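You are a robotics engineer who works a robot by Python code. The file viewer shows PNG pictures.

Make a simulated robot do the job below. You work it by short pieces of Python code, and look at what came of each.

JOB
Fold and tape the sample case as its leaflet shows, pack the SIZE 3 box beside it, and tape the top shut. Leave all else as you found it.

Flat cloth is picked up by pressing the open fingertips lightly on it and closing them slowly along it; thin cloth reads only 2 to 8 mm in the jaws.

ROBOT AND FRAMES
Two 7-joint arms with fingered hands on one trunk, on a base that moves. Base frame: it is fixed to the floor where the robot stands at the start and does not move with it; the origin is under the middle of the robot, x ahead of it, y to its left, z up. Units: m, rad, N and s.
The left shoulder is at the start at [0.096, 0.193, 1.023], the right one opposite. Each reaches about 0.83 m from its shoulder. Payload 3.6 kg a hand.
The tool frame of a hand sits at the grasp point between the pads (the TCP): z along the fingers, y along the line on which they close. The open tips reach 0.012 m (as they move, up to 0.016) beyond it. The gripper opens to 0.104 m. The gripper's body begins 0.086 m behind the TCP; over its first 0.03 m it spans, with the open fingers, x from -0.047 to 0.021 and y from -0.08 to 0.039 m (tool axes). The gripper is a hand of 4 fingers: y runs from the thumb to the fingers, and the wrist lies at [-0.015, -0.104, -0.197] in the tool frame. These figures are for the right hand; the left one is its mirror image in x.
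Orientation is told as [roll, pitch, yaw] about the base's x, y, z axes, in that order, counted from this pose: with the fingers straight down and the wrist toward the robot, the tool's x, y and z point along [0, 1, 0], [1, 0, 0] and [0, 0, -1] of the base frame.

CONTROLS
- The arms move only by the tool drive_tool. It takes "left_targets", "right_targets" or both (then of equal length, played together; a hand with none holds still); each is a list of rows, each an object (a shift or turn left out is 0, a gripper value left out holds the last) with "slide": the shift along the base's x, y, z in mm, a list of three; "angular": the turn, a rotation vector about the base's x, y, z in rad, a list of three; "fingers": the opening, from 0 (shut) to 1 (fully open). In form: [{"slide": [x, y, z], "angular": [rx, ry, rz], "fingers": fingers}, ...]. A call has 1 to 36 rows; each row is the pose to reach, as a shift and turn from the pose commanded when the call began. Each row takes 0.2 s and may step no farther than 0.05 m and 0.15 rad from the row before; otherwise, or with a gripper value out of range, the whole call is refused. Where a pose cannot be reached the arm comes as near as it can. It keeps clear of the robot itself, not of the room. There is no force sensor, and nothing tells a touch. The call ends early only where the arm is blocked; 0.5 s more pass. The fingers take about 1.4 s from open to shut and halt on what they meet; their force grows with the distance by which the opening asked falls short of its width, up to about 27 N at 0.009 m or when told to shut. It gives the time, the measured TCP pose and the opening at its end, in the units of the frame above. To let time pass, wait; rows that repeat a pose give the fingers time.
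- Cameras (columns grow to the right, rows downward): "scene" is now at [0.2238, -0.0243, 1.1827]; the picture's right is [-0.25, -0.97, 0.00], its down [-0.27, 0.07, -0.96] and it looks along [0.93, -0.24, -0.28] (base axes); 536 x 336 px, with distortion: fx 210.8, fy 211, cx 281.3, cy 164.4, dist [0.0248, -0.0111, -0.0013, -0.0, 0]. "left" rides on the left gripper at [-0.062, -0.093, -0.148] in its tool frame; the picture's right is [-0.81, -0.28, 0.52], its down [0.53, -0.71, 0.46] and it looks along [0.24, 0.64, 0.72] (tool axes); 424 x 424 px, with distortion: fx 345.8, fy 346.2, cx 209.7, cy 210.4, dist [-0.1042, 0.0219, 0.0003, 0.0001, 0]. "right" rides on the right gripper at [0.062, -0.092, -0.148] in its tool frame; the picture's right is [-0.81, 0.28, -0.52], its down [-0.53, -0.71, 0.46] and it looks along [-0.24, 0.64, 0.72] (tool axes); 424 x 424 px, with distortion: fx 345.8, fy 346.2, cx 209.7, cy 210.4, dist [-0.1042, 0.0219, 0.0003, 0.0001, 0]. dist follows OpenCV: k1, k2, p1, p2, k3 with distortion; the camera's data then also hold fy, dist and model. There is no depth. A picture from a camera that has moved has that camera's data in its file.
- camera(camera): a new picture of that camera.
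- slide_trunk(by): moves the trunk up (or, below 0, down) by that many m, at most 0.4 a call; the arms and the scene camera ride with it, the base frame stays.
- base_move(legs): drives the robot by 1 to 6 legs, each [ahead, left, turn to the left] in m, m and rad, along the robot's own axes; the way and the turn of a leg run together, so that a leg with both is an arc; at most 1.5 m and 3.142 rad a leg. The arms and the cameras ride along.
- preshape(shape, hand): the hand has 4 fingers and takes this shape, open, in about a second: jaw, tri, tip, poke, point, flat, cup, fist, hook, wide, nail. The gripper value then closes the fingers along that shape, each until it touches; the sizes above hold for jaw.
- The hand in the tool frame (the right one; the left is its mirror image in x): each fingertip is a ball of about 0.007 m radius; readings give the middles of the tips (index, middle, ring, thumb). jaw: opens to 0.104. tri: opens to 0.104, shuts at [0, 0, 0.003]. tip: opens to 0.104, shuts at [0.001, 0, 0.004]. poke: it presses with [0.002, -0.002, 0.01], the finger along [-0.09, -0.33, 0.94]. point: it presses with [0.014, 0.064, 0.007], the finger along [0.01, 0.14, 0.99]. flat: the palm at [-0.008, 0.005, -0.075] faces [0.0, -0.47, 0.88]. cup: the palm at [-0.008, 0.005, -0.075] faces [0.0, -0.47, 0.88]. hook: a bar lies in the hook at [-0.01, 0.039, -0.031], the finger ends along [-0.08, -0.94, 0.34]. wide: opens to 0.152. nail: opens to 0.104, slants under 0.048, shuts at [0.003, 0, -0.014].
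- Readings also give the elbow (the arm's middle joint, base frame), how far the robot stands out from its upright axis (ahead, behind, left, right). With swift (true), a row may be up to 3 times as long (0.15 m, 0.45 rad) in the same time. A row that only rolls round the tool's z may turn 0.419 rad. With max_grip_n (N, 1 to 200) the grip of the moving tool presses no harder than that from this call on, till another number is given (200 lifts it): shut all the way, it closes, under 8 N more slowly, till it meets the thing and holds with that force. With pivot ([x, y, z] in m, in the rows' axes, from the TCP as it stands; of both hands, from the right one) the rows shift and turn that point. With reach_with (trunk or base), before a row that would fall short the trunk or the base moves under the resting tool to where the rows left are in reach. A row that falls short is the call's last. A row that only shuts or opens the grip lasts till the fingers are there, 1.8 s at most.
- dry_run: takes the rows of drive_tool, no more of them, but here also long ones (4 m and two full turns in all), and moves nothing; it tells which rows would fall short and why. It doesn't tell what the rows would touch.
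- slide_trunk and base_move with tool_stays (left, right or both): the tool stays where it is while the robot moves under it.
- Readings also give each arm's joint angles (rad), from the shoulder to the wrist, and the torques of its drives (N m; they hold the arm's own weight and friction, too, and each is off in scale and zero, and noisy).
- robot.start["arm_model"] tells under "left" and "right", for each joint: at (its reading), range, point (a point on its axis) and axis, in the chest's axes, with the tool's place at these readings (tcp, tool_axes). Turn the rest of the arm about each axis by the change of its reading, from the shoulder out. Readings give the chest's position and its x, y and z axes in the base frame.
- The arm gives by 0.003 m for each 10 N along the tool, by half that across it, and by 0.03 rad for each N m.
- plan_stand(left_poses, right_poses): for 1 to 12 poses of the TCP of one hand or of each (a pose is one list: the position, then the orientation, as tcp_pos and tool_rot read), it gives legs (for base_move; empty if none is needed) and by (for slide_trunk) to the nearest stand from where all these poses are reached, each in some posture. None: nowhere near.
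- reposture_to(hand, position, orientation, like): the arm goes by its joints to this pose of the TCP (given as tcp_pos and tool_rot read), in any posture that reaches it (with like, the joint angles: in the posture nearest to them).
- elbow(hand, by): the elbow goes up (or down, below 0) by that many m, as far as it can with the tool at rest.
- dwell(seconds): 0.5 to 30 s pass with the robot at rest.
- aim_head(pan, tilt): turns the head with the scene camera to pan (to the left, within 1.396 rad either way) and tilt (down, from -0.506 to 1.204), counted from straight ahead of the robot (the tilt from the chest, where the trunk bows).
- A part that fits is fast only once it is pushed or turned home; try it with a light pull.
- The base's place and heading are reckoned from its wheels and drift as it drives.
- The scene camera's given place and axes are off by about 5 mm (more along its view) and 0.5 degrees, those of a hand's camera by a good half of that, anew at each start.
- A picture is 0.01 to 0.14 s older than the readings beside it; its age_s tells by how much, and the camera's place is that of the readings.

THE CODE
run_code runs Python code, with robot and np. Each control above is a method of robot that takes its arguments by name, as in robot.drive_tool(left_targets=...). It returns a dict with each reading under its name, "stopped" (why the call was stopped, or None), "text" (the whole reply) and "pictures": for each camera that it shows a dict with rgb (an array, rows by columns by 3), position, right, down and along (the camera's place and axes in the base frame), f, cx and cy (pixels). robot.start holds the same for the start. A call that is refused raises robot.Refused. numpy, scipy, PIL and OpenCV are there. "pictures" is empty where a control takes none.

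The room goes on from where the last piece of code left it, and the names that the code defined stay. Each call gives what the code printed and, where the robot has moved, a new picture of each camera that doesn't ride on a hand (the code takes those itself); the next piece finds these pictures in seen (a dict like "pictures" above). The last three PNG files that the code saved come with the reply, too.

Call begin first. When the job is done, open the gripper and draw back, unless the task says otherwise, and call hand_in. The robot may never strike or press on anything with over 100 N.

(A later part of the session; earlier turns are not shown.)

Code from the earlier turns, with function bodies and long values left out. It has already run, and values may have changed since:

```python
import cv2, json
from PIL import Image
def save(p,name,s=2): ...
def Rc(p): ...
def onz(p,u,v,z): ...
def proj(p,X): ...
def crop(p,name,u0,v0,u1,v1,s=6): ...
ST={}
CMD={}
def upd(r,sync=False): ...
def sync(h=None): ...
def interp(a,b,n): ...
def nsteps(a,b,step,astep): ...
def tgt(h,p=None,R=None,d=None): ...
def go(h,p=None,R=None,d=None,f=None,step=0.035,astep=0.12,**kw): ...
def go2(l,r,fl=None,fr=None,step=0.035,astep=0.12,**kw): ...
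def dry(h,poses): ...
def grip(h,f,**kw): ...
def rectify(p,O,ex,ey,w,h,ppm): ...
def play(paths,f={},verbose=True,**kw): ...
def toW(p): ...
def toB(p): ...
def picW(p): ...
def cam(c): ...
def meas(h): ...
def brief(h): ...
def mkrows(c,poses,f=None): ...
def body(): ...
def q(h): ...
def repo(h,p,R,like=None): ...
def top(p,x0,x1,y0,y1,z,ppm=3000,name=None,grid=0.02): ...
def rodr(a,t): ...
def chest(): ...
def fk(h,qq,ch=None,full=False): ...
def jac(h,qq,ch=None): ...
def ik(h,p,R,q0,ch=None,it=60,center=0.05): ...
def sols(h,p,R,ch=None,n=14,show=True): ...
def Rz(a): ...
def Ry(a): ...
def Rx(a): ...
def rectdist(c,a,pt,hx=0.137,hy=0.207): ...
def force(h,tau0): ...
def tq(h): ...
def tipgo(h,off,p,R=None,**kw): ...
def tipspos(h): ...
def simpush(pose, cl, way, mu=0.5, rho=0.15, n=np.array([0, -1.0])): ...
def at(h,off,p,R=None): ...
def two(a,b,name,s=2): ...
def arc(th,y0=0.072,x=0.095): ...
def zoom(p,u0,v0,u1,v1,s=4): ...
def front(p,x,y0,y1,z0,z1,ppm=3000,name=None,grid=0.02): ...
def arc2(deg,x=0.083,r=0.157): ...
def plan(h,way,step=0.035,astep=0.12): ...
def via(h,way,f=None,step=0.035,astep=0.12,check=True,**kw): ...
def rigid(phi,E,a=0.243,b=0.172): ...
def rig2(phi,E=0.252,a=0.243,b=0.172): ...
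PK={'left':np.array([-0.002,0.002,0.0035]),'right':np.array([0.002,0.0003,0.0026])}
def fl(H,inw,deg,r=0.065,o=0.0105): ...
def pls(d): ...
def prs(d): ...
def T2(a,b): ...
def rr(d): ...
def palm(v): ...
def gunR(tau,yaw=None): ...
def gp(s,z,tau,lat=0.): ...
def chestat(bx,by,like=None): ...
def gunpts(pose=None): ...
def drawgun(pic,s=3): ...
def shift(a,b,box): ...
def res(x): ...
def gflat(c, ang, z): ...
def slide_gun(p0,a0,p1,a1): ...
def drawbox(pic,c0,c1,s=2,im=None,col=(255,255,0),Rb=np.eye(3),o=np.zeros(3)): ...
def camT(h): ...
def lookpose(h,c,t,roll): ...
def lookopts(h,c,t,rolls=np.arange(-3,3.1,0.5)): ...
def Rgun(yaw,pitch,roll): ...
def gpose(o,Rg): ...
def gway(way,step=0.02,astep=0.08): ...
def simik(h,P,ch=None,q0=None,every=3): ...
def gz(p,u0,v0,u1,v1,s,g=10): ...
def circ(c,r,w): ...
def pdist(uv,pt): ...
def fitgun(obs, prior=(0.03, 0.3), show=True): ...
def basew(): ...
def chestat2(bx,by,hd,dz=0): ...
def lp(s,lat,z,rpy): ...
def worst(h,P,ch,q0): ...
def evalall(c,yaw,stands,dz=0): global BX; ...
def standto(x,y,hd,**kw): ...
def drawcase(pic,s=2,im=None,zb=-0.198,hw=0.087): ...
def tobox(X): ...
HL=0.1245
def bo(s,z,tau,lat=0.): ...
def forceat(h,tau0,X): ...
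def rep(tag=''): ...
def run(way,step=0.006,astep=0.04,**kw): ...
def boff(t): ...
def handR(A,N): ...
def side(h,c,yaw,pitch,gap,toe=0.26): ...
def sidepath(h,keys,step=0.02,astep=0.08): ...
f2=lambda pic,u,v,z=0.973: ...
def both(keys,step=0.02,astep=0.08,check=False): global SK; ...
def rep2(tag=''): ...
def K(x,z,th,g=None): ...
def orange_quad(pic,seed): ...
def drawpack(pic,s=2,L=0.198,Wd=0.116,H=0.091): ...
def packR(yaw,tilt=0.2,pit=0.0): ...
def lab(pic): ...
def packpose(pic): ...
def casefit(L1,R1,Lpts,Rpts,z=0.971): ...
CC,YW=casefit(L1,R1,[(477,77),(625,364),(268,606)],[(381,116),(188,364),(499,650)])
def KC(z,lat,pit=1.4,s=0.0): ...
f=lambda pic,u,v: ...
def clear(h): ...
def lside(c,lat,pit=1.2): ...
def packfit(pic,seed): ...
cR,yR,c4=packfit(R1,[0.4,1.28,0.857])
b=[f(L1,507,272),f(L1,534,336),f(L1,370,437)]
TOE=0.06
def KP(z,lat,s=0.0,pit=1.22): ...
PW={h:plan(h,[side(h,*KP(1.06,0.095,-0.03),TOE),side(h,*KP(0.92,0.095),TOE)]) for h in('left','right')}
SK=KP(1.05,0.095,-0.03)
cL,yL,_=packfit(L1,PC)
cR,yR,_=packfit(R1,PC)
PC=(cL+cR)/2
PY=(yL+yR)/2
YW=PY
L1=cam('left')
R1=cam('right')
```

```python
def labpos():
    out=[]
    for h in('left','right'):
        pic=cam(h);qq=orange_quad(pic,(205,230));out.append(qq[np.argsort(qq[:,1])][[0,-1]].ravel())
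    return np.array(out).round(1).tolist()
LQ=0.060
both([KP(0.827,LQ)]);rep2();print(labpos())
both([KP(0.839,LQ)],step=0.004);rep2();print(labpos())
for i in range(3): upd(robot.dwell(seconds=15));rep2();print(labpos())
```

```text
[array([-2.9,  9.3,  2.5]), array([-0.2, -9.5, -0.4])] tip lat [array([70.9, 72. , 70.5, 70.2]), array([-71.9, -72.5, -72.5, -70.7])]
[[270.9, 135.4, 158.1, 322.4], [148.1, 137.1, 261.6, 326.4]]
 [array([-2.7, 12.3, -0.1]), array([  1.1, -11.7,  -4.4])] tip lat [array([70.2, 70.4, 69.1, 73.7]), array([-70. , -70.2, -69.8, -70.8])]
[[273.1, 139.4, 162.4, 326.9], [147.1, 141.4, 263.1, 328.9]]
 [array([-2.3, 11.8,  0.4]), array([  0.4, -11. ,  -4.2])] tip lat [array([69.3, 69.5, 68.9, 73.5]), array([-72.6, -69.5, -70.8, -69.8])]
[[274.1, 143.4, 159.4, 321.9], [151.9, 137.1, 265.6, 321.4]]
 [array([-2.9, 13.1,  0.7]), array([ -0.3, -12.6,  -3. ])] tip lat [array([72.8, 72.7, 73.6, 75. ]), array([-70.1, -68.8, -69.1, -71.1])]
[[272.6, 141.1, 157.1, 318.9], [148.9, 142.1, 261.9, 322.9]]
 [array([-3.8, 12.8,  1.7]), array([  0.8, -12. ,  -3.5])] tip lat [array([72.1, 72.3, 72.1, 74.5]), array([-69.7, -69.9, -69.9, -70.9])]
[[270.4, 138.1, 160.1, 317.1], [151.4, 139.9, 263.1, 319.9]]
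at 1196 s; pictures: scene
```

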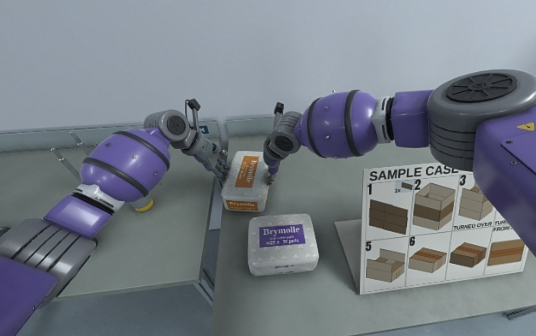

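```python
both([KP(0.833,LQ)],step=0.004);both([KP(0.833,0.076)])
r=upd(robot.elbow(hand='right',by=0.08));print(clear('right'),r['text'][-200:]);q('right')
L1=cam('left');R1=cam('right');cL,yL,_=packfit(L1,PC);cR,yR,_=packfit(R1,PC);print(cL,yL,cR,yR)
```

```text
(0.117, array([0.11, 1.  , 1.26]), array([0.28, 1.15, 1.07])) nds out: [0.692, 0.26, 0.394, 0.284]
chest position: [0.7101, 0.616, 1.2229]
chest axes: [[0.9057, -0.1252, -0.4051], [0.137, 0.9906, 0.0001], [0.4012, -0.0556, 0.9143]]
head pan, tilt: [-0.051, 0.75]
right [2.217, 0.119, -2.501, 1.351, 2.119, -0.197, 2.517] [17.9, 0.76, 5.07, -3.33, -0.33, 0.5, -0.04]
[0.4002 1.2799 0.857 ] -0.20985140278272632 [0.3973 1.281  0.857 ] -0.19133262028708597
at 1200 s; pictures: scene
```

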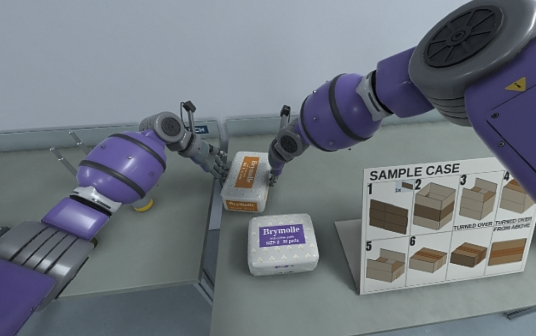

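```python
import inspect
print(PK, TOE, SK, PC, PY, CC, YW, LQ)
L=cam('left');R=cam('right');S=cam('scene')
two(L,R,'a.png');save(S,'b.png')
print(tipspos('left'),tipspos('right'),clear('right'),clear('left'))
```

```text
{'left': array([-0.002 ,  0.002 ,  0.0035]), 'right': array([0.002 , 0.0003, 0.0026])} 0.06 (array([0.3987, 1.2799, 0.833 ]), -0.1876399035647135, 1.22, -0.016) [0.3987 1.2799 0.857 ] -0.1876399035647135 [0.1762 0.3402 0.971 ] -0.1876399035647135 0.06
[[0.4311 1.3496 0.8432]
 [0.4136 1.3525 0.825 ]
 [0.3905 1.3568 0.8246]
 [0.4427 1.3523 0.8944]] [[0.4037 1.2001 0.8428]
 [0.3876 1.2045 0.8231]
 [0.3636 1.2083 0.8267]
 [0.4141 1.1958 0.8951]] (0.117, array([0.11, 1.  , 1.26]), array([0.28, 1.15, 1.07])) (0.44, array([0.06, 1.54, 1.04]), array([0.34, 1.44, 1.07]))
at 1200 s; pictures: a.png, b.png
```

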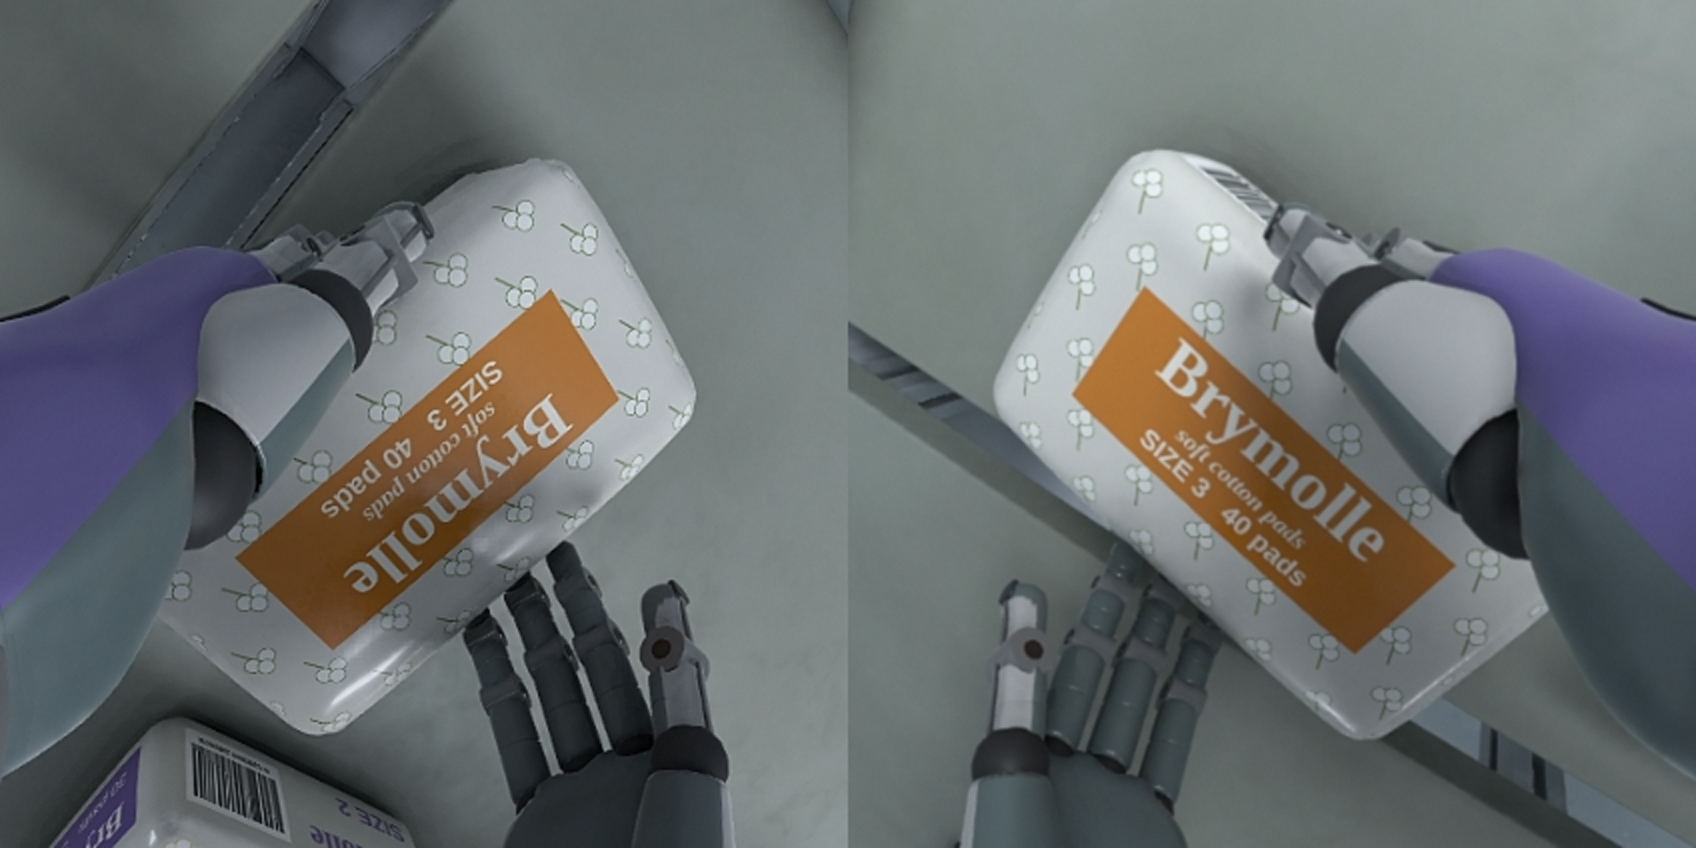

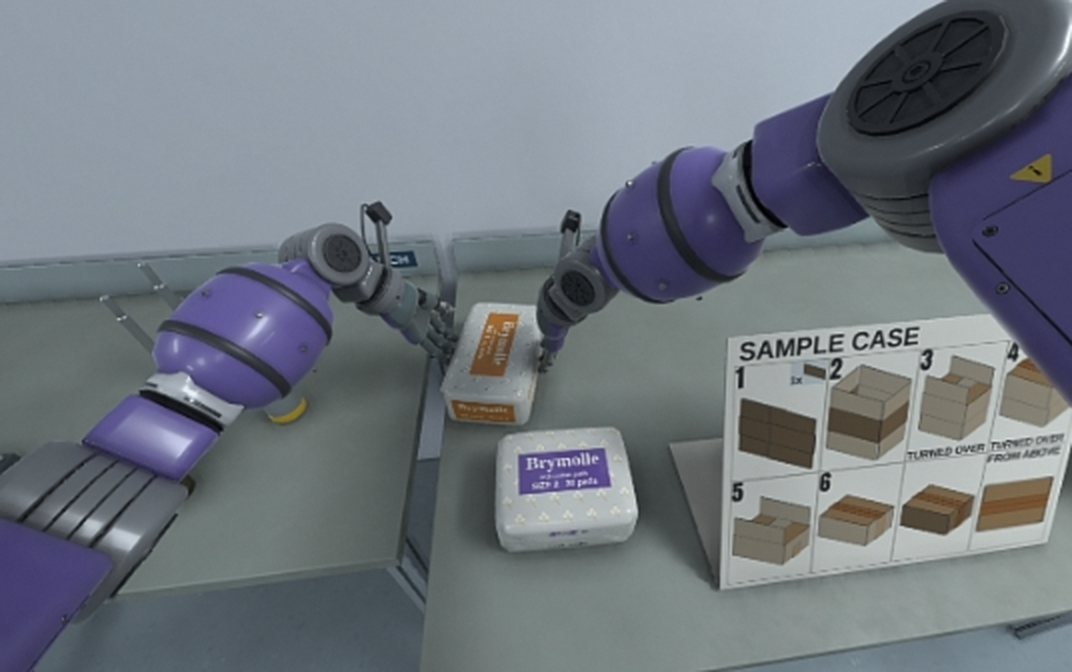

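```python
print(both([KP(0.810,0.0755)],step=0.012))
print(tipspos('left'),tipspos('right'),clear('right'))
T0={h:np.array(ST[h+'_joint torques']) for h in('left','right')}
rep2()
L=cam('left');R=cam('right');two(L,R,'a.png')
```

```text
True
[[0.4322 1.3491 0.8193]
 [0.4146 1.3522 0.801 ]
 [0.3916 1.3566 0.8007]
 [0.4438 1.3518 0.8705]] [[0.403  1.2022 0.82  ]
 [0.3857 1.2067 0.8011]
 [0.3629 1.2103 0.8039]
 [0.4134 1.1978 0.8723]] (0.103, array([0.12, 1.01, 1.24]), array([0.28, 1.15, 1.05]))
 [array([0., 0., 0.]), array([0., 0., 0.])] tip lat [array([74.3, 74. , 74. , 79.1]), array([-75.6, -74.3, -75. , -77.9])]
at 1201 s; pictures: scene, a.png
```

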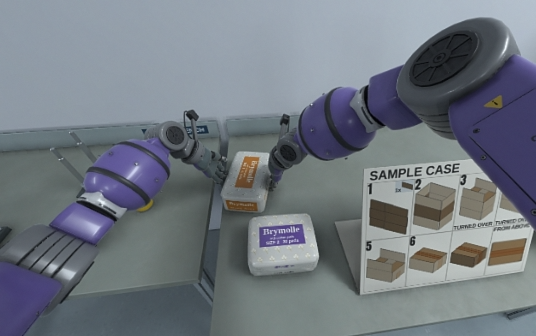

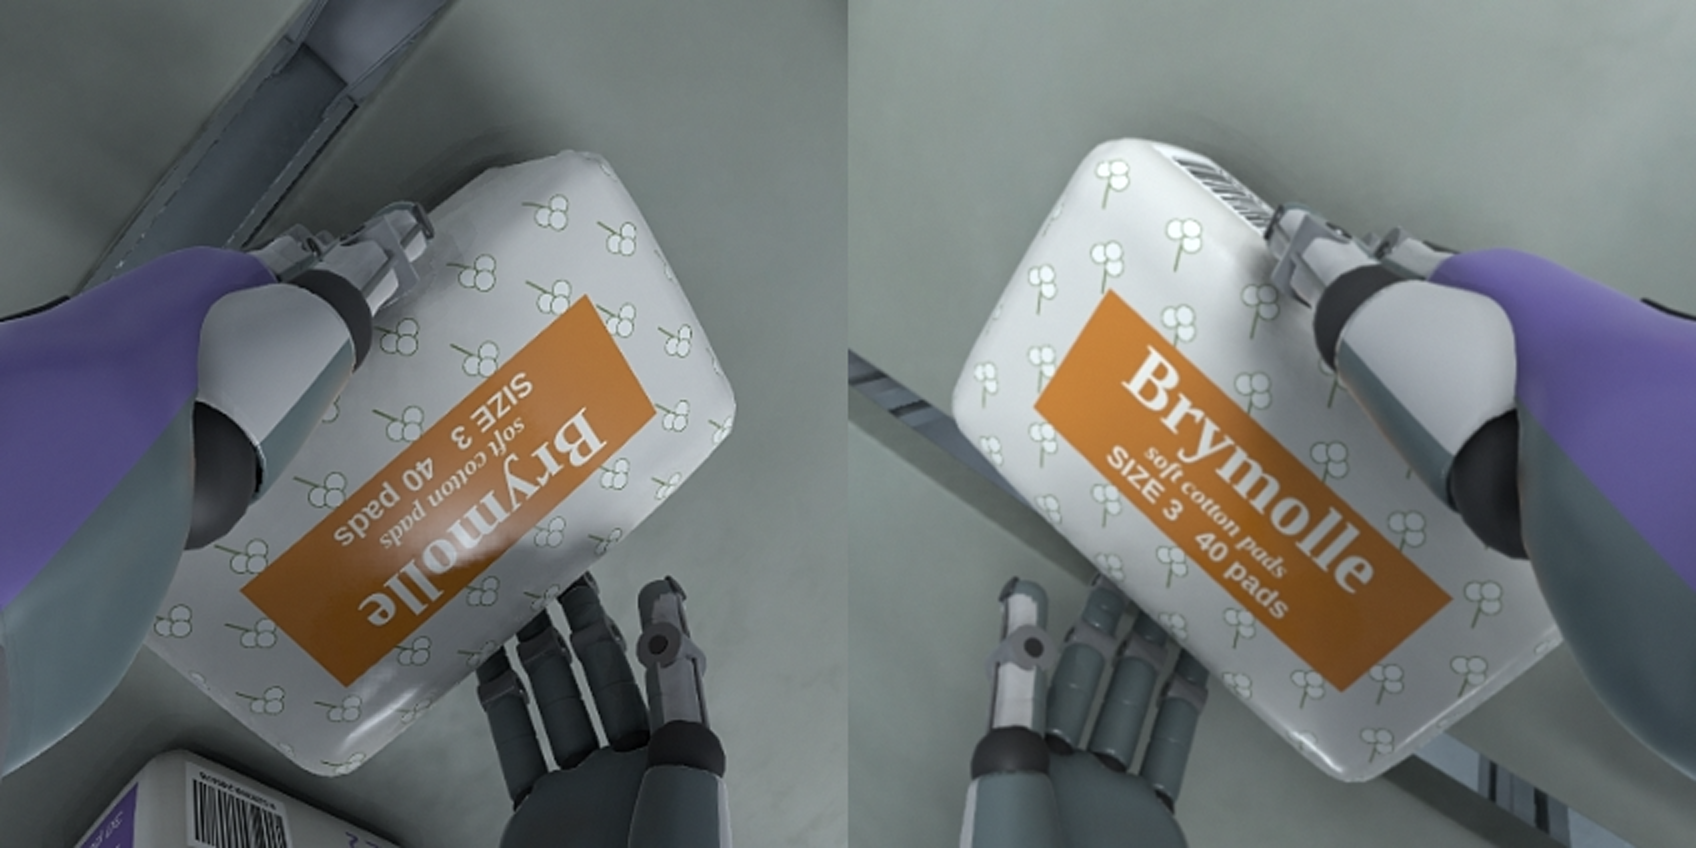

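```python
for lat in (0.070,0.065,0.060):
    both([KP(0.810,lat)]);rep2(str(lat))
print(labpos())
both([KP(0.825,0.060)],step=0.005);rep2('lift');print(ST['t'],labpos(),clear('right'))
upd(robot.dwell(seconds=5));print(ST['t'],labpos())
upd(robot.dwell(seconds=5));print(ST['t'],labpos())
L=cam('left');R=cam('right');two(L,R,'a.png')
```

```text
0.07 [array([ 0.3,  1. , -1. ]), array([ 0.4, -1.9,  0.4])] tip lat [array([71.3, 72.7, 72.3, 75.6]), array([-72. , -72.9, -71.7, -74.4])]
0.065 [array([-0.7,  4.9, -0.1]), array([ 1. , -5.8, -1.2])] tip lat [array([71.1, 70.3, 70.4, 72.9]), array([-70.5, -69.1, -69.8, -71.1])]
0.06 [array([-1.3,  9.4,  0.1]), array([ 1.4, -9.2, -2. ])] tip lat [array([70.4, 71.8, 70.1, 73. ]), array([-71.4, -69.9, -70.8, -69.7])]
[[288.1, 140.1, 166.1, 339.9], [136.4, 136.4, 257.9, 339.4]]
lift [array([-2.1, 10.2,  0.4]), array([ -0.2, -10.3,  -1.5])] tip lat [array([72.7, 72.6, 75.6, 72. ]), array([-69.8, -69.9, -68.6, -71. ])]
1203.9 [[285.1, 136.9, 159.1, 335.4], [134.1, 140.4, 251.6, 342.9]] (0.116, array([0.12, 1.  , 1.24]), array([0.28, 1.17, 1.07]))
1209.0 [[287.9, 143.6, 162.9, 339.6], [134.6, 142.9, 258.6, 341.9]]
1214.0 [[284.4, 141.1, 160.6, 335.6], [135.1, 145.1, 260.6, 339.1]]
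at 1214 s; pictures: scene, a.png
```

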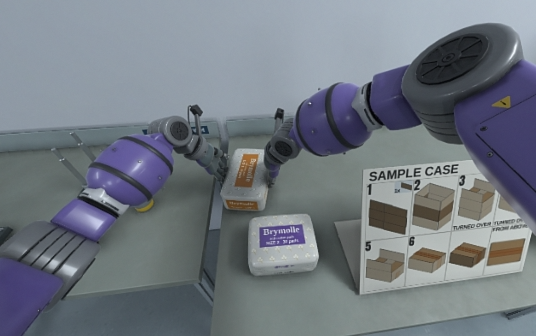

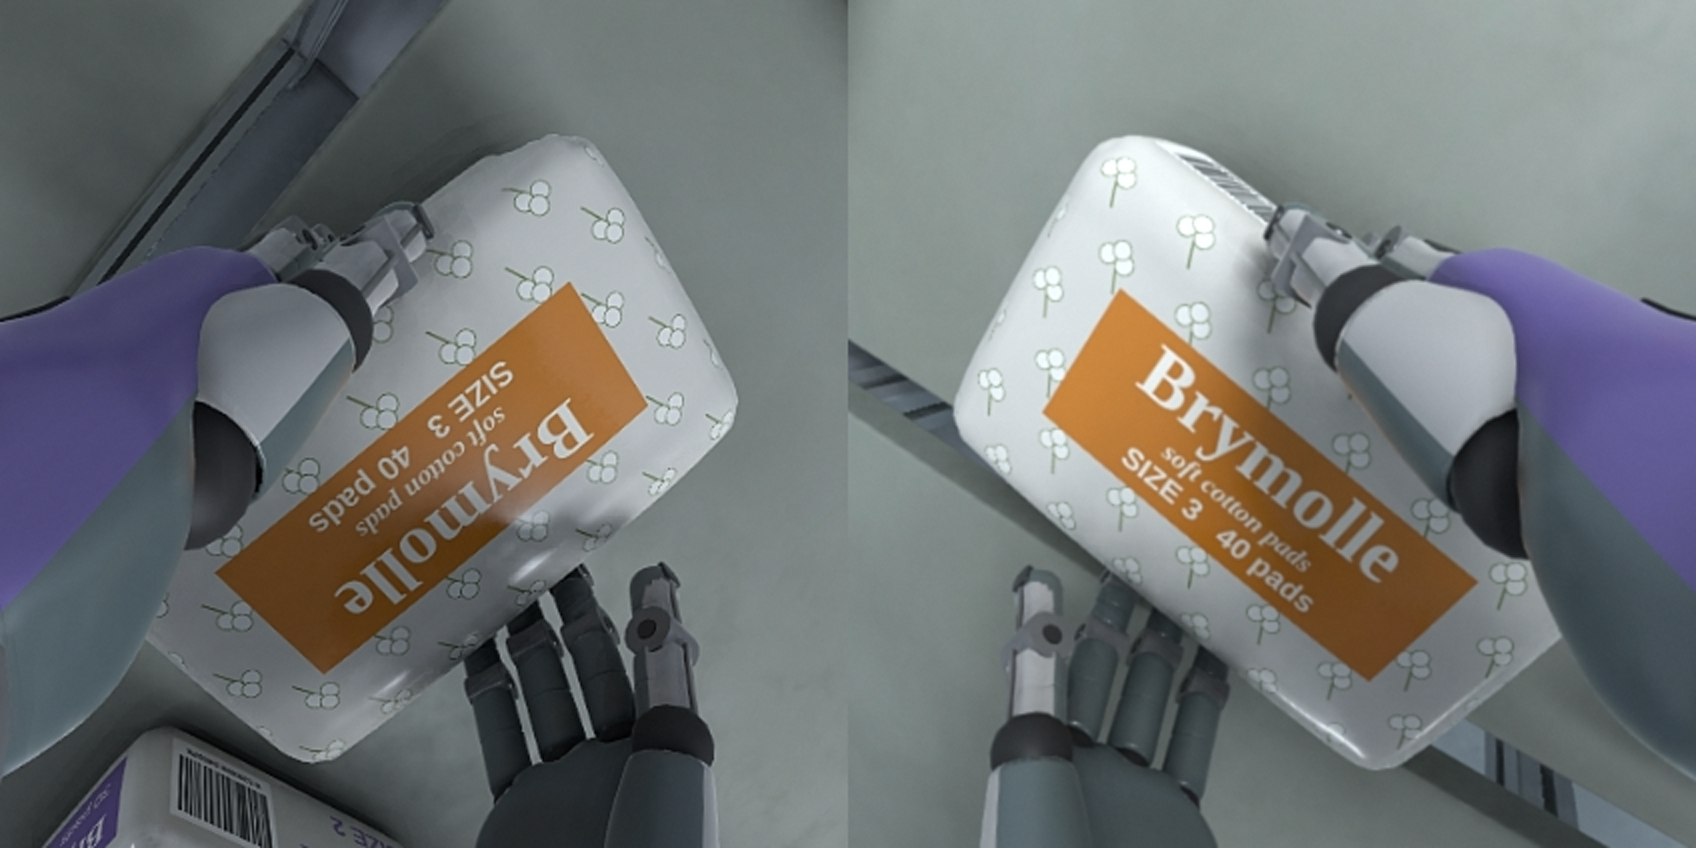

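```python
def packpose():
    L=cam('left');R=cam('right')
    a=orange_quad(L,(205,230));b=orange_quad(R,(205,230))
    if len(a)!=4 or len(b)!=4: print('quad?',len(a),len(b));return None
    z0=SK[0][2]+0.047
    A=np.array([onz(L,*x,z0) for x in a]);B=np.array([onz(R,*x,z0) for x in b])
    X=[]
    for i in range(4):
        j=np.argmin(np.linalg.norm(B-A[i],axis=1))
        d1=A[i]-L['position'];d2=B[j]-R['position']
        t=np.linalg.lstsq(np.array([d1,-d2]).T,R['position']-L['position'],rcond=None)[0]
        X.append((L['position']+t[0]*d1+R['position']+t[1]*d2)/2)
    X=np.array(X);c=X.mean(0);u,s,vt=np.linalg.svd(X-c);ax=vt[0]*np.sign(vt[0][0]);n=vt[2]*np.sign(vt[2][2])
    ay=np.cross(n,ax)
    return dict(c=c,rel=((c-SK[0])@Rz(SK[1])*1000).round(1),yaw=round(float(np.arctan2(ax[1],ax[0])),3),pitch=round(float(-np.arcsin(ax[2])),3),roll=round(float(np.arcsin(ay[2])),3))
for i in range(5):
    print(ST['t'],packpose());upd(robot.dwell(seconds=3))
rep2()
```

```text
1214.0 {'c': array([0.3967, 1.2801, 0.87  ]), 'rel': array([-2. , -0.1, 45. ]), 'yaw': -0.18, 'pitch': -0.073, 'roll': -0.01}
1217.1 {'c': array([0.3962, 1.2807, 0.8678]), 'rel': array([-2.6,  0.3, 42.8]), 'yaw': -0.184, 'pitch': -0.087, 'roll': -0.009}
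1220.1 {'c': array([0.3959, 1.2801, 0.8666]), 'rel': array([-2.8, -0.4, 41.6]), 'yaw': -0.185, 'pitch': -0.091, 'roll': -0.009}
1223.1 {'c': array([0.3958, 1.2812, 0.8661]), 'rel': array([-3.1,  0.8, 41.1]), 'yaw': -0.191, 'pitch': -0.094, 'roll': -0.021}
1226.1 {'c': array([0.3983, 1.2783, 0.8608]), 'rel': array([-0.1, -1.6, 35.8]), 'yaw': -0.194, 'pitch': -0.053, 'roll': -0.006}
 [array([-2.8, 11.9,  0.2]), array([  1.7, -12.1,  -3.2])] tip lat [array([69.6, 70.3, 69. , 73.5]), array([-71.6, -71.8, -71.9, -72.4])]
at 1230 s; pictures: scene
```

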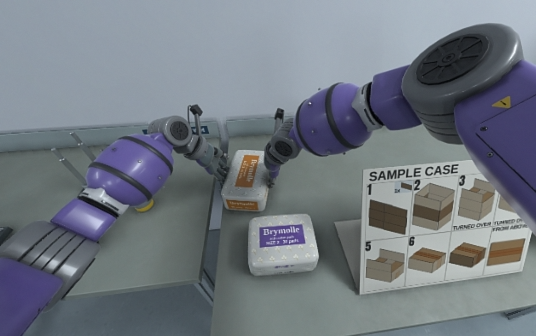

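```python
print(ST['t'],packpose())
both([KP(0.812,0.060)],step=0.005);both([KP(0.812,0.075)]);both([KP(0.803,0.075)],step=0.006)
pp=packpose();print(pp,clear('right'));print(tipspos('left'),tipspos('right'))
T0={h:np.array(ST[h+'_joint torques']) for h in('left','right')}
```

```text
1229.8 {'c': array([0.3984, 1.2794, 0.8641]), 'rel': array([-0.2, -0.5, 39.1]), 'yaw': -0.186, 'pitch': -0.047, 'roll': 0.0}
{'c': array([0.4002, 1.2805, 0.8584]), 'rel': array([ 1.4,  0.8, 55.4]), 'yaw': -0.177, 'pitch': -0.018, 'roll': -0.003} (0.076, array([0.11, 0.97, 1.19]), array([0.28, 1.15, 1.04]))
[[0.4319 1.3499 0.8149]
 [0.4126 1.3492 0.7966]
 [0.3908 1.3572 0.7967]
 [0.4431 1.3515 0.8662]] [[0.4017 1.2038 0.8124]
 [0.3839 1.2098 0.7945]
 [0.3627 1.2141 0.7957]
 [0.4119 1.1985 0.865 ]]
at 1233 s; pictures: scene
```

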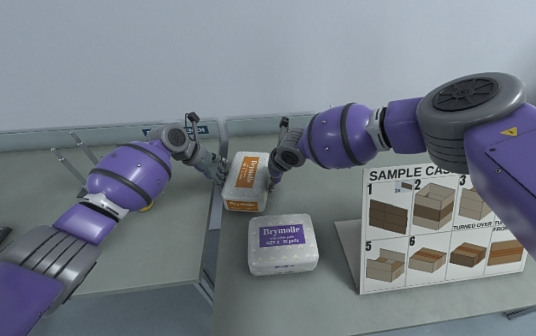

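```python
r=upd(robot.elbow(hand='right',by=0.06));print(clear('right'),np.round(ST['right_joint angles'],2),np.round(ST['left_joint angles'],2))
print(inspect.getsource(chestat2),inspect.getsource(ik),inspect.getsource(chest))
body()
PC=np.array([0.3995,1.2803,0.857]);PY=-0.182
for pit in (1.22,1.32):
    keys=[SK,KP(0.803,0.06,pit=pit),KP(0.95,0.06,pit=pit),KP(1.11,0.06,s=-0.08,pit=pit)]
    for h in('left','right'):
        print(pit,h);simik(h,sidepath(h,keys,0.03),every=5)
```

```text
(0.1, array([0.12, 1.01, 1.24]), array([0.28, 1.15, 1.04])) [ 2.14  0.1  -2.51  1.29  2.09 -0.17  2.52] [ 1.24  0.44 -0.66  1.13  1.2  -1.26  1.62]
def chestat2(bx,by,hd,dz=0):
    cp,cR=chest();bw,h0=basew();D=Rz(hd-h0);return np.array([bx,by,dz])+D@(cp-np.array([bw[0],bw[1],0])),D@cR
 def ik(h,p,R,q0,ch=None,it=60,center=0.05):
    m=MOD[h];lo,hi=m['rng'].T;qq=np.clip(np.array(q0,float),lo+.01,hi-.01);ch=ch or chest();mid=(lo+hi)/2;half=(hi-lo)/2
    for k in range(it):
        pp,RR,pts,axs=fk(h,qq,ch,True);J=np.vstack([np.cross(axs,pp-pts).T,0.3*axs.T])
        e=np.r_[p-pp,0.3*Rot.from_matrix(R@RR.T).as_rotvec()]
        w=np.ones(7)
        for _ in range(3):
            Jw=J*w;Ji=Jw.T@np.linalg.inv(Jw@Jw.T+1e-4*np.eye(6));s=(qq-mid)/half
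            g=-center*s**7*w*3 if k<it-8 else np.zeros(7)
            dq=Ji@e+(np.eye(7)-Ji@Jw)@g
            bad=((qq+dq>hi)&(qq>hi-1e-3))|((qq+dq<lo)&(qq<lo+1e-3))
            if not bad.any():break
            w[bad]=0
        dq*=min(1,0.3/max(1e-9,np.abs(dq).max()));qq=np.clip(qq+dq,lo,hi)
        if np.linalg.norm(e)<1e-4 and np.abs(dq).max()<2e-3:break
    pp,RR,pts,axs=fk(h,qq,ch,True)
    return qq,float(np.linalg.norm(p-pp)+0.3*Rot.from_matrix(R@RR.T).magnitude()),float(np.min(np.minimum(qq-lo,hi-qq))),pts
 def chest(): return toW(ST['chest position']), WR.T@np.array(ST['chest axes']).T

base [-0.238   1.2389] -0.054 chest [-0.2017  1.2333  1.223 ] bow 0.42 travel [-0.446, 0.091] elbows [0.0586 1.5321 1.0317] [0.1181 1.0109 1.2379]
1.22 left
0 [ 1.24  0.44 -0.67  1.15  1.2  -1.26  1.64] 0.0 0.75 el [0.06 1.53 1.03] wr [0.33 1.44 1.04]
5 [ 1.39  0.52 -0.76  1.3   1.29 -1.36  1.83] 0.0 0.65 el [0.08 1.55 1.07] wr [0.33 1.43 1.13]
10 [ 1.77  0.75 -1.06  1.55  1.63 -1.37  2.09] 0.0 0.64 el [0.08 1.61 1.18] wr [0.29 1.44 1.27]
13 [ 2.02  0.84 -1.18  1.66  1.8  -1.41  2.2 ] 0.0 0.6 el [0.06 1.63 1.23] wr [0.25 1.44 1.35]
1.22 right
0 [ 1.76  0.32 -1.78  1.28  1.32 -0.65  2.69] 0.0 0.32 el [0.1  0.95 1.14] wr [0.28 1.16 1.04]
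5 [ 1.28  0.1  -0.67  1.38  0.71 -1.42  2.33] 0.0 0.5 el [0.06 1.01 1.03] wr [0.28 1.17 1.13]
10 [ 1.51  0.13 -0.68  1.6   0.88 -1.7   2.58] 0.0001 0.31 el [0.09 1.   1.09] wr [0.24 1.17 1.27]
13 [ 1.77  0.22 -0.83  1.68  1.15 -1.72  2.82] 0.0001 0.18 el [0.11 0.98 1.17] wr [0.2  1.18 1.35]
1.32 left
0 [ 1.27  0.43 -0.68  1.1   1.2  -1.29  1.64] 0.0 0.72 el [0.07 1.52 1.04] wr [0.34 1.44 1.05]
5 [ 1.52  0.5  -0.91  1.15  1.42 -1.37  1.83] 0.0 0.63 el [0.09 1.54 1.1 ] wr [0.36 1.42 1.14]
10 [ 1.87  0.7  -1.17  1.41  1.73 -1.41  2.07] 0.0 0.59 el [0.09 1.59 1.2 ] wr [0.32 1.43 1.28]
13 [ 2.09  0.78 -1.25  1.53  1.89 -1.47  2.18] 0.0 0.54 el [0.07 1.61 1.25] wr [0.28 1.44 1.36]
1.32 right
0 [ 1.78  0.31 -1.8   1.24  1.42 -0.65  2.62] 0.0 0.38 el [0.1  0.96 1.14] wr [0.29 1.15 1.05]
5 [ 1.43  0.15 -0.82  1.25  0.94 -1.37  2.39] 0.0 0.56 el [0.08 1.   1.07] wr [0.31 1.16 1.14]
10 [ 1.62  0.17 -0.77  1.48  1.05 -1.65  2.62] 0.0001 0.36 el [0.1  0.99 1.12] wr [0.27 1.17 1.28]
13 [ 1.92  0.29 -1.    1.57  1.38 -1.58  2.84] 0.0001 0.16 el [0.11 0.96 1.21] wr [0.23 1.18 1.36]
at 1234 s; pictures: scene
```

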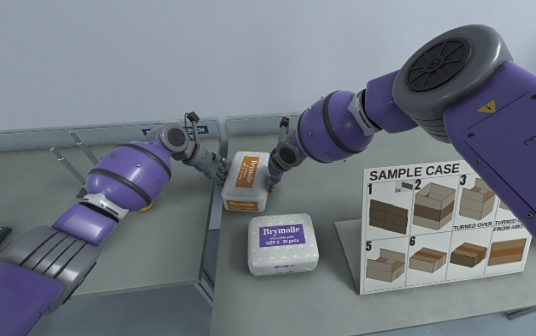

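```python
def carry(legs):
    global SK
    b0,h0=basew();r=upd(robot.base_move(legs=legs));b1,h1=basew();D=Rz(h1-h0)
    f=lambda p:np.r_[b1,0]+D@(p-np.r_[b0,0])
    for h in('left','right'): CMD[h]=(f(CMD[h][0]),D@CMD[h][1])
    SK=(f(SK[0]),SK[1]+h1-h0,SK[2],SK[3]);print(r['stopped'],b1,round(h1,3),ST['t']);return r
def rep3(tag=''):
    print(tag,ST['t'],[(forceat(h,T0[h],tipspos(h)[:3].mean(0))@Rz(SK[1])).round(1) for h in('left','right')],'err',[(((meas(h)[0]-CMD[h][0])@Rz(SK[1]))*1000).round(1) for h in('left','right')],'clear',clear('right')[0])
PIT=1.28
both([KP(0.804,0.075,pit=PIT)]);print(clear('right'))
T0={h:np.array(ST[h+'_joint torques']) for h in('left','right')}
both([KP(0.804,0.068,pit=PIT),KP(0.804,0.058,pit=PIT)]);rep3('sq')
both([KP(0.825,0.058,pit=PIT)],step=0.007);rep3('lift')
carry([[-0.012,0,0]]);rep3('moved');print(packpose())
both([(SK[0]+[0,0,0.003],)+SK[1:]]);rep3('row');print(packpose())
```

```text
(0.094, array([0.12, 1.  , 1.22]), array([0.29, 1.15, 1.05]))
sq 1236.2 [array([-2.8,  9.4,  4.5]), array([ 0.6, -8.5, -1.7])] err [array([ 0.5,  5.2, -3.8]), array([-0. , -5.3, -2.5])] clear 0.097
lift 1237.5 [array([-3.1, 13.4,  2.2]), array([  2.4, -13.2,  -5.9])] err [array([-1.4,  8.1, -3.2]), array([  2.3, -10.1,  -5.7])] clear 0.104
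None [-0.2544  1.2355] -0.049 1239.0
moved 1239.0 [array([-3.9, 14.5,  3.7]), array([  1.2, -13.7,  -4.1])] err [array([ 5.2, 11.3, -6.1]), array([ 6.5, -8.2, -7.1])] clear 0.105
{'c': array([0.3882, 1.2824, 0.8782]), 'rel': array([ 4.8,  3.2, 53.2]), 'yaw': -0.179, 'pitch': -0.025, 'roll': 0.015}
row 1239.8 [array([-1.3,  4.8, -1.1]), array([ 1.8, -4.6, -4.9])] err [array([ 4.7, 14.7, -6.9]), array([  6.4, -10.5,  -7.6])] clear 0.106
{'c': array([0.3877, 1.2825, 0.8581]), 'rel': array([ 4.2,  3.3, 30.1]), 'yaw': -0.168, 'pitch': -0.019, 'roll': 0.014}
at 1240 s; pictures: scene
```

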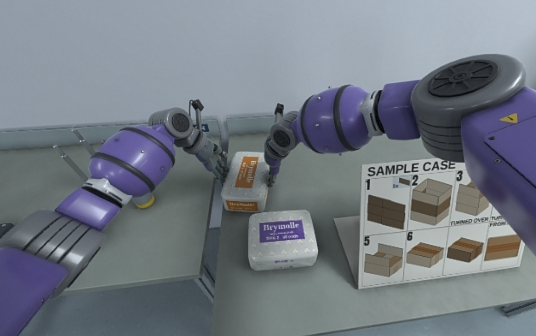

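```python
def carry(legs):
    global SK
    mid=lambda:(meas('left')[0]+meas('right')[0])/2
    m0=mid();h0=basew()[1];r=upd(robot.base_move(legs=legs),True);h1=basew()[1];D=Rz(h1-h0)
    p=mid()+D@(SK[0]-m0);p[2]=SK[0][2]
    SK=(p,SK[1]+h1-h0,SK[2],SK[3]);print(r['stopped'],basew(),ST['t'],SK[0],round(SK[1],3));return r
sync()
PC=np.array([0.3877,1.2825,0.857]);PY=-0.172
SK=KP(0.824,0.074,pit=PIT)
both([KP(0.824,0.076,pit=PIT)]);r=upd(robot.elbow(hand='right',by=0.04));print(clear('right'))
both([KP(0.804,0.076,pit=PIT)],step=0.01);print(clear('right'),packpose())
for h in('left','right'): print(((tipspos(h)-SK[0])@Rz(SK[1])*1000).round(1).tolist())
T0={h:np.array(ST[h+'_joint torques']) for h in('left','right')}
```

```text
(0.109, array([0.11, 1.  , 1.24]), array([0.28, 1.15, 1.07]))
(0.097, array([0.11, 1.  , 1.22]), array([0.28, 1.15, 1.05])) {'c': array([0.3879, 1.2851, 0.8588]), 'rel': array([-0.2,  2.6, 54.8]), 'yaw': -0.171, 'pitch': -0.004, 'roll': -0.013}
[[22.2, 74.4, 13.6], [4.8, 74.4, -3.9], [-19.8, 74.5, -1.1], [35.7, 79.0, 64.8]]
[[19.2, -72.8, 9.8], [0.8, -69.6, -6.4], [-23.6, -71.3, -5.0], [32.6, -76.0, 62.2]]
at 1243 s; pictures: scene
```

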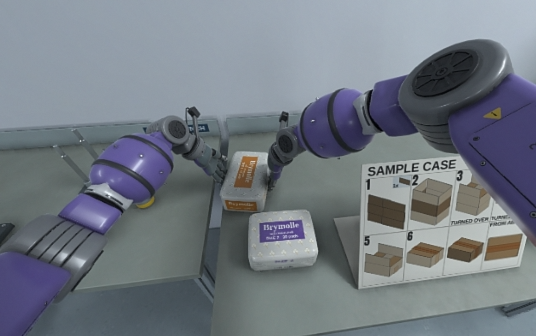

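```python
PC=np.array([0.388,1.2845,0.857]);PY=-0.171;LQ=0.057
both([KP(0.804,0.068,pit=PIT),KP(0.804,LQ,pit=PIT)]);rep3('sq')
both([KP(0.819,LQ,pit=PIT)],step=0.007);rep3('lift');print(packpose())
carry([[-0.012,0,0]]);rep3('moved')
both([(SK[0]+[0,0,0.001],)+SK[1:]]);rep3('row');print(packpose())
```

```text
sq 1244.0 [array([-1.3, 10.4,  1.1]), array([ -0.1, -11.7,  -0.4])] err [array([1.8, 3.2, 0.7]), array([ 2.7, -5.9,  0.1])] clear 0.105
lift 1245.2 [array([-2.5, 14.2,  0.1]), array([  1.6, -14.8,  -5.1])] err [array([ 0.4,  6. , -0.8]), array([ 2.4, -9.3, -0.8])] clear 0.109
{'c': array([0.389 , 1.2844, 0.8699]), 'rel': array([ 1. ,  0. , 50.9]), 'yaw': -0.151, 'pitch': -0.007, 'roll': -0.002}
None (array([-0.2658,  1.2363]), -0.05100000000000002) 1246.8 [0.3773 1.2869 0.819 ] -0.173
moved 1246.8 [array([-2.8, 16.5,  1.5]), array([  1.3, -16.9,  -4.9])] err [array([0., 0., 0.]), array([0., 0., 0.])] clear 0.108
row 1247.7 [array([-2.3, 13.7,  0.5]), array([  0.8, -14.2,  -3.4])] err [array([ 1. ,  9.2, -2.9]), array([  1.1, -10.9,  -3.8])] clear 0.106
{'c': array([0.3747, 1.2846, 0.8681]), 'rel': array([-2.2, -2.6, 48.1]), 'yaw': -0.164, 'pitch': -0.035, 'roll': 0.039}
at 1248 s; pictures: scene
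```

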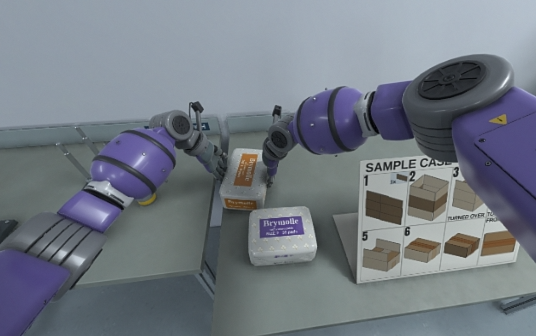

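```python
def KS(z=None,s=0,t=0,dy=0,lat=None,pit=None):
    p=SK[0]+Rz(SK[1])@[s,t,0]
    if z is not None: p[2]=z
    return (p,SK[1]+dy,SK[2] if pit is None else pit,SK[3] if lat is None else lat-0.092)
ok=both([KS(0.93)],step=0.018);rep3('0.93')
if ok and clear('right')[0]>0.085:
    ok=both([KS(1.115,s=-0.06)],step=0.022);rep3('1.115');pp=packpose();print(pp);body()
    if ok and pp and pp['rel'][2]>36 and abs(pp['pitch'])<0.15:
        bw,h0=basew();l2=Rz(-h0)[:2,:2]@(np.array([-0.50,0.40])-(bw+Rz(h0)[:2,:2]@[-0.24,0]));l3=Rz(-h0)[:2,:2]@np.array([0.11,-0.012])
        carry([[-0.24,0,0],[float(l2[0]),float(l2[1]),0],[float(l3[0]),float(l3[1]),0]])
        bw,h0=basew()
        both([KS(SK[0][2]+0.001),(np.array([CC[0],CC[1],1.09]),-0.085,SK[2],SK[3])],step=0.02,astep=0.04);rep3('over');print(packpose())
L=cam('left');R=cam('right');two(L,R,'a.png')
```

```text
0.93 1249.8 [array([-2.8, 13.4, -2. ]), array([  1.9, -14.8,  -5.2])] err [array([-0.9,  6.8, -2.2]), array([  1.9, -10.4,  -4.6])] clear 0.176
1.115 1252.0 [array([-6.3, 16.6, -0.2]), array([ -0.2, -16.8,  -1.4])] err [array([ 2.3,  7.2, -0.4]), array([  0.4, -11. ,  -2.3])] clear 0.327
{'c': array([0.3154, 1.2945, 1.1652]), 'rel': array([-2.3, -3.2, 50.2]), 'yaw': -0.166, 'pitch': -0.031, 'roll': 0.041}
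base [-0.266   1.2363] -0.051 chest [-0.2239  1.2352  1.221 ] bow 0.42 travel [-0.445, 0.091] elbows [0.0791 1.5719 1.1846] [0.0397 0.9519 1.3709]
None (array([-0.3921,  0.4032]), -0.06) 1286.2 [0.1895 0.4585 1.115 ] -0.182
over 1288.6 [array([-5.9, 17.2, -0.9]), array([  0.9, -16.7,  -0.3])] err [array([ 1.5,  9. , -0.2]), array([ 3.8, -9.1, -2.5])] clear 0.51
{'c': array([0.141, 0.339, 1.146]), 'rel': array([-35. ,  -4.2,  56. ]), 'yaw': -0.304, 'pitch': -0.217, 'roll': 0.418}
at 1289 s; pictures: scene, a.png
```

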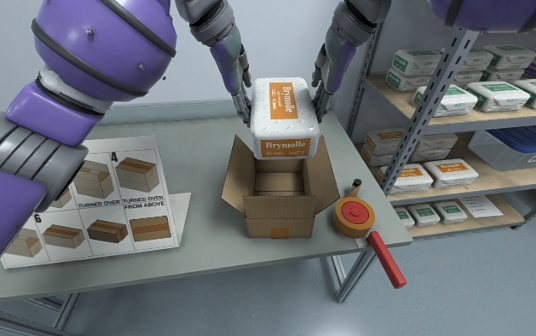

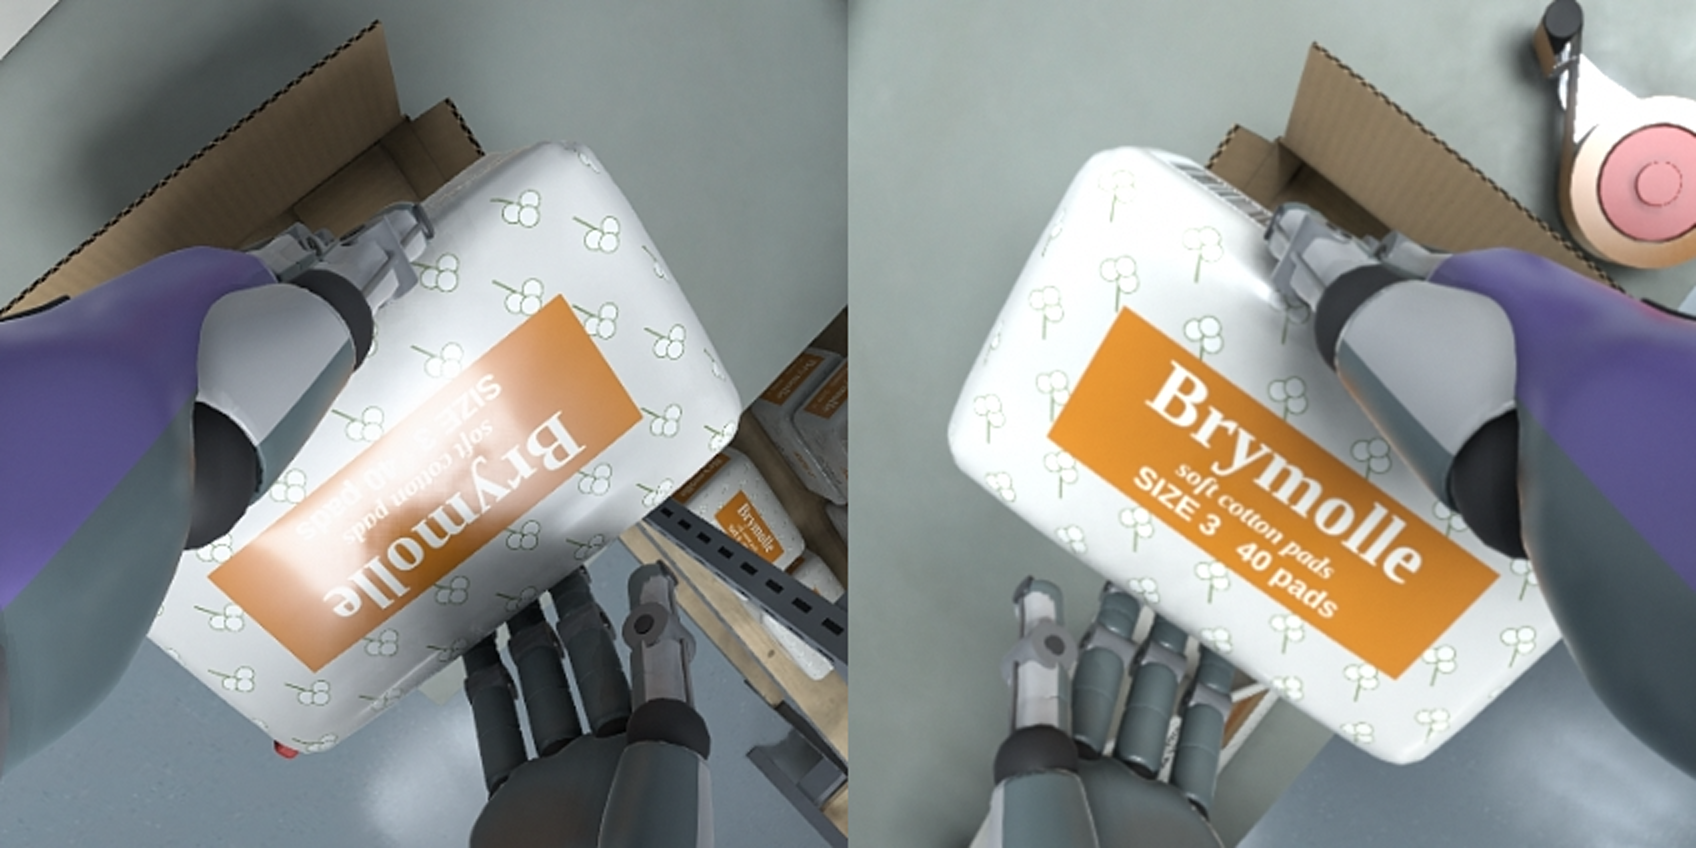

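```python
S=picW(seen['scene'])
f=lambda pic,uv,z:onz(pic,uv[0]/2-.25,uv[1]/2-.25,z)
a=f(L,(450,98),0.971);b=f(R,(388,126),0.971);print('far flap top',a,b,np.linalg.norm(a-b),(a+b)/2,np.arctan2(-(a-b)[0],(a-b)[1]))
a=f(L,(410,118),0.887);b=f(R,(435,140),0.887);print('far hinge',a,b,np.linalg.norm(a-b),(a+b)/2,np.arctan2(-(a-b)[0],(a-b)[1]))
a=f(L,(378,22),0.956);b=f(L,(0,310),0.956);print('left long',a,b,np.arctan2((a-b)[1],(a-b)[0]))
a=f(R,(466,42),0.956);b=f(R,(775,288),0.956);print('right long',a,b,np.arctan2((a-b)[1],(a-b)[0]))
im=drawbox(S,[-HL,-0.085,-0.107],[HL,0.085,0.084],3,None,(0,255,0),Rz(-0.085),np.r_[CC[:2],0.887])
im=drawbox(S,[-0.1025,-0.064,-0.03],[0.1025,0.064,0.047],3,im,(255,0,0),Rz(SK[1]),SK[0])
Image.fromarray(im[150:800,550:1150]).resize((1200,1300)).save('b.png')
for h in('left','right'): print(((tipspos(h)-SK[0])@Rz(SK[1])*1000).round(1).tolist())
q4=np.array([f(R,x,SK[0][2]+0.047) for x in[(275,305),(199,436),(550,680),(651,573)]]);print(((q4-SK[0])@Rz(SK[1])*1000).round(1))
q4=np.array([f(L,x,SK[0][2]+0.047) for x in[(560,294),(643,416),(316,672),(208,575)]]);print(((q4-SK[0])@Rz(SK[1])*1000).round(1))
```

```text
far flap top [0.3104 0.4157 0.971 ] [0.2908 0.2578 0.971 ] 0.1591175985064974 [0.3006 0.3368 0.971 ] -0.12308305335537807
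far hinge [0.3109 0.4187 0.887 ] [0.2873 0.2521 0.887 ] 0.16823709324236114 [0.2991 0.3354 0.887 ] -0.14064901967143015
left long [0.3105 0.467  0.956 ] [0.0723 0.4918 0.956 ] -0.10387509069510587
right long [0.2816 0.2025 0.956 ] [0.0831 0.22   0.956 ] -0.08814500587591184
[[20.5, 70.5, 12.8], [1.6, 70.8, -3.5], [-22.2, 70.4, -0.9], [34.3, 72.5, 64.4]]
[[21.8, -69.3, 10.2], [2.9, -69.9, -7.0], [-20.5, -70.7, -3.6], [36.2, -70.6, 62.1]]
[[ 67.1 -20.1  47. ]
 [ 65.   32.5  47. ]
 [-73.3  20.6  47. ]
 [-70.3 -28.9  47. ]]
[[ 66.3  26.4  47. ]
 [ 67.9 -25.   47. ]
 [-67.9 -22.1  47. ]
 [-69.1  27.2  47. ]]
at 1289 s; pictures: b.png
```

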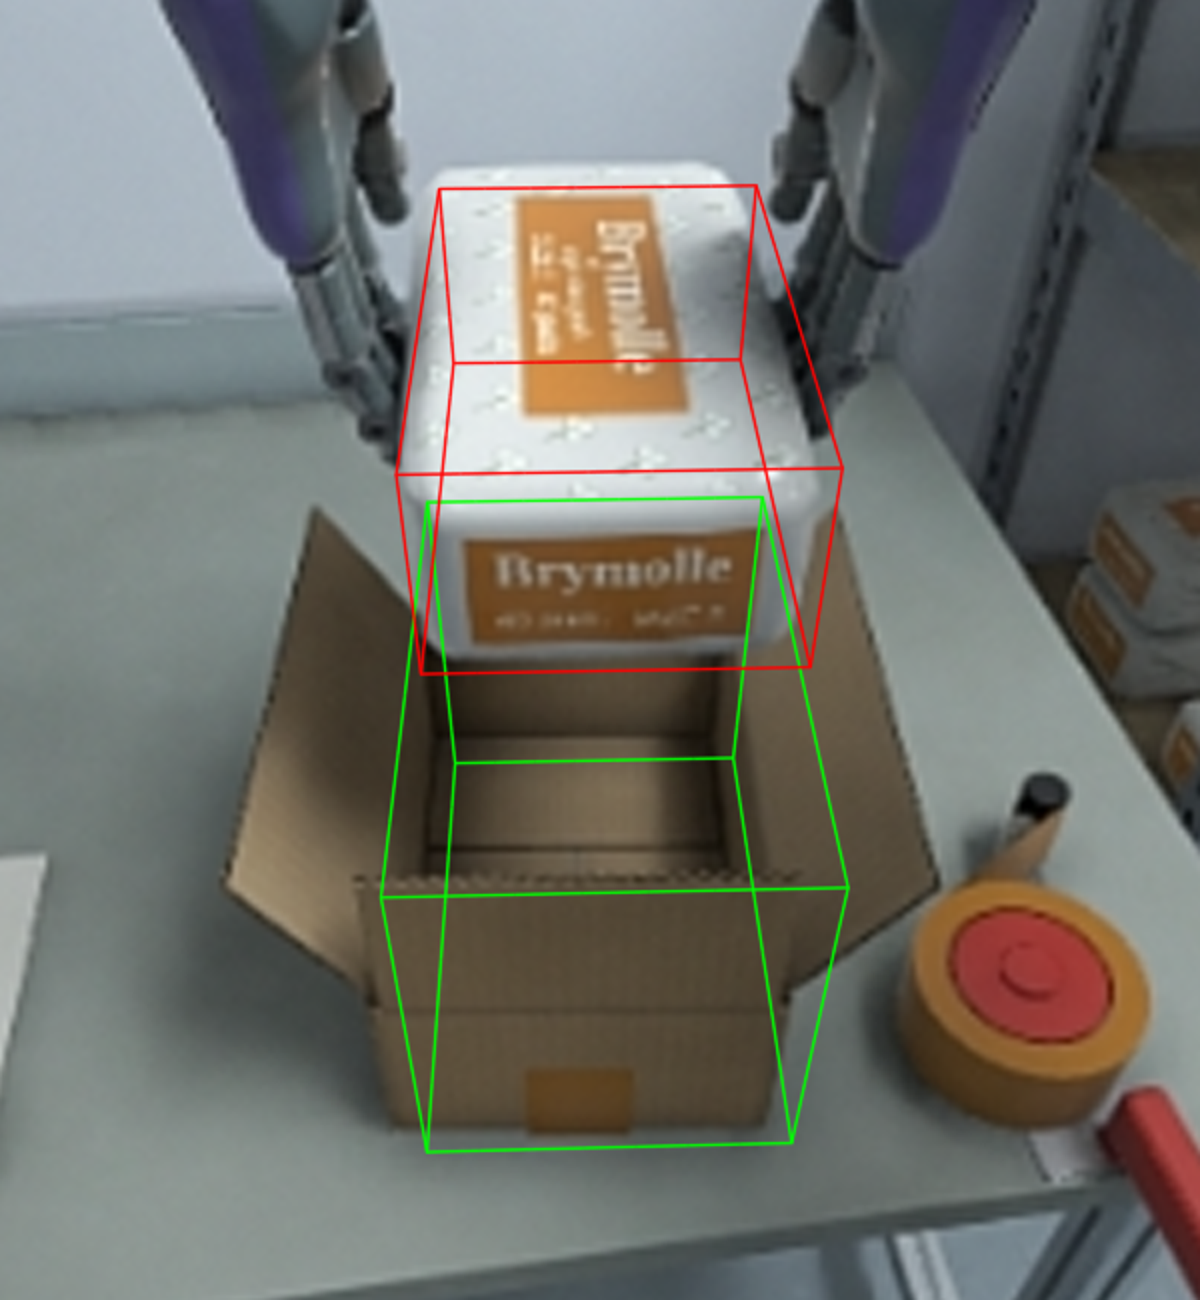

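```python
CC=np.array([0.179,0.349,0.971]);YW=-0.103
both([KC(1.015,LQ,PIT)],step=0.015);rep3()
L=cam('left');R=cam('right');S=cam('scene')
def ov(pic,s=2):
    im=drawbox(pic,[-HL+0.002,-0.083,0],[HL-0.002,0.083,0.084],s,None,(0,255,0),Rz(YW),np.r_[CC[:2],0.887])
    return drawbox(pic,[-0.1025,-0.064,0.047],[0.1025,0.064,0.047],s,im,(255,0,0),Rz(SK[1]),SK[0])
Image.fromarray(np.hstack([ov(L),ov(R)])).save('a.png')
Image.fromarray(cv2.resize(S['rgb'][60:260,190:380],None,fx=5,fy=5,interpolation=cv2.INTER_CUBIC)).save('b.png')
```

```text
1290.4 [array([-6. , 16.3,  0.4]), array([  0.4, -16.2,  -0.5])] err [array([ 2. , 10.1, -1.5]), array([ 4.1, -9.5, -3.5])] clear 0.462
at 1291 s; pictures: scene, a.png, b.png
```

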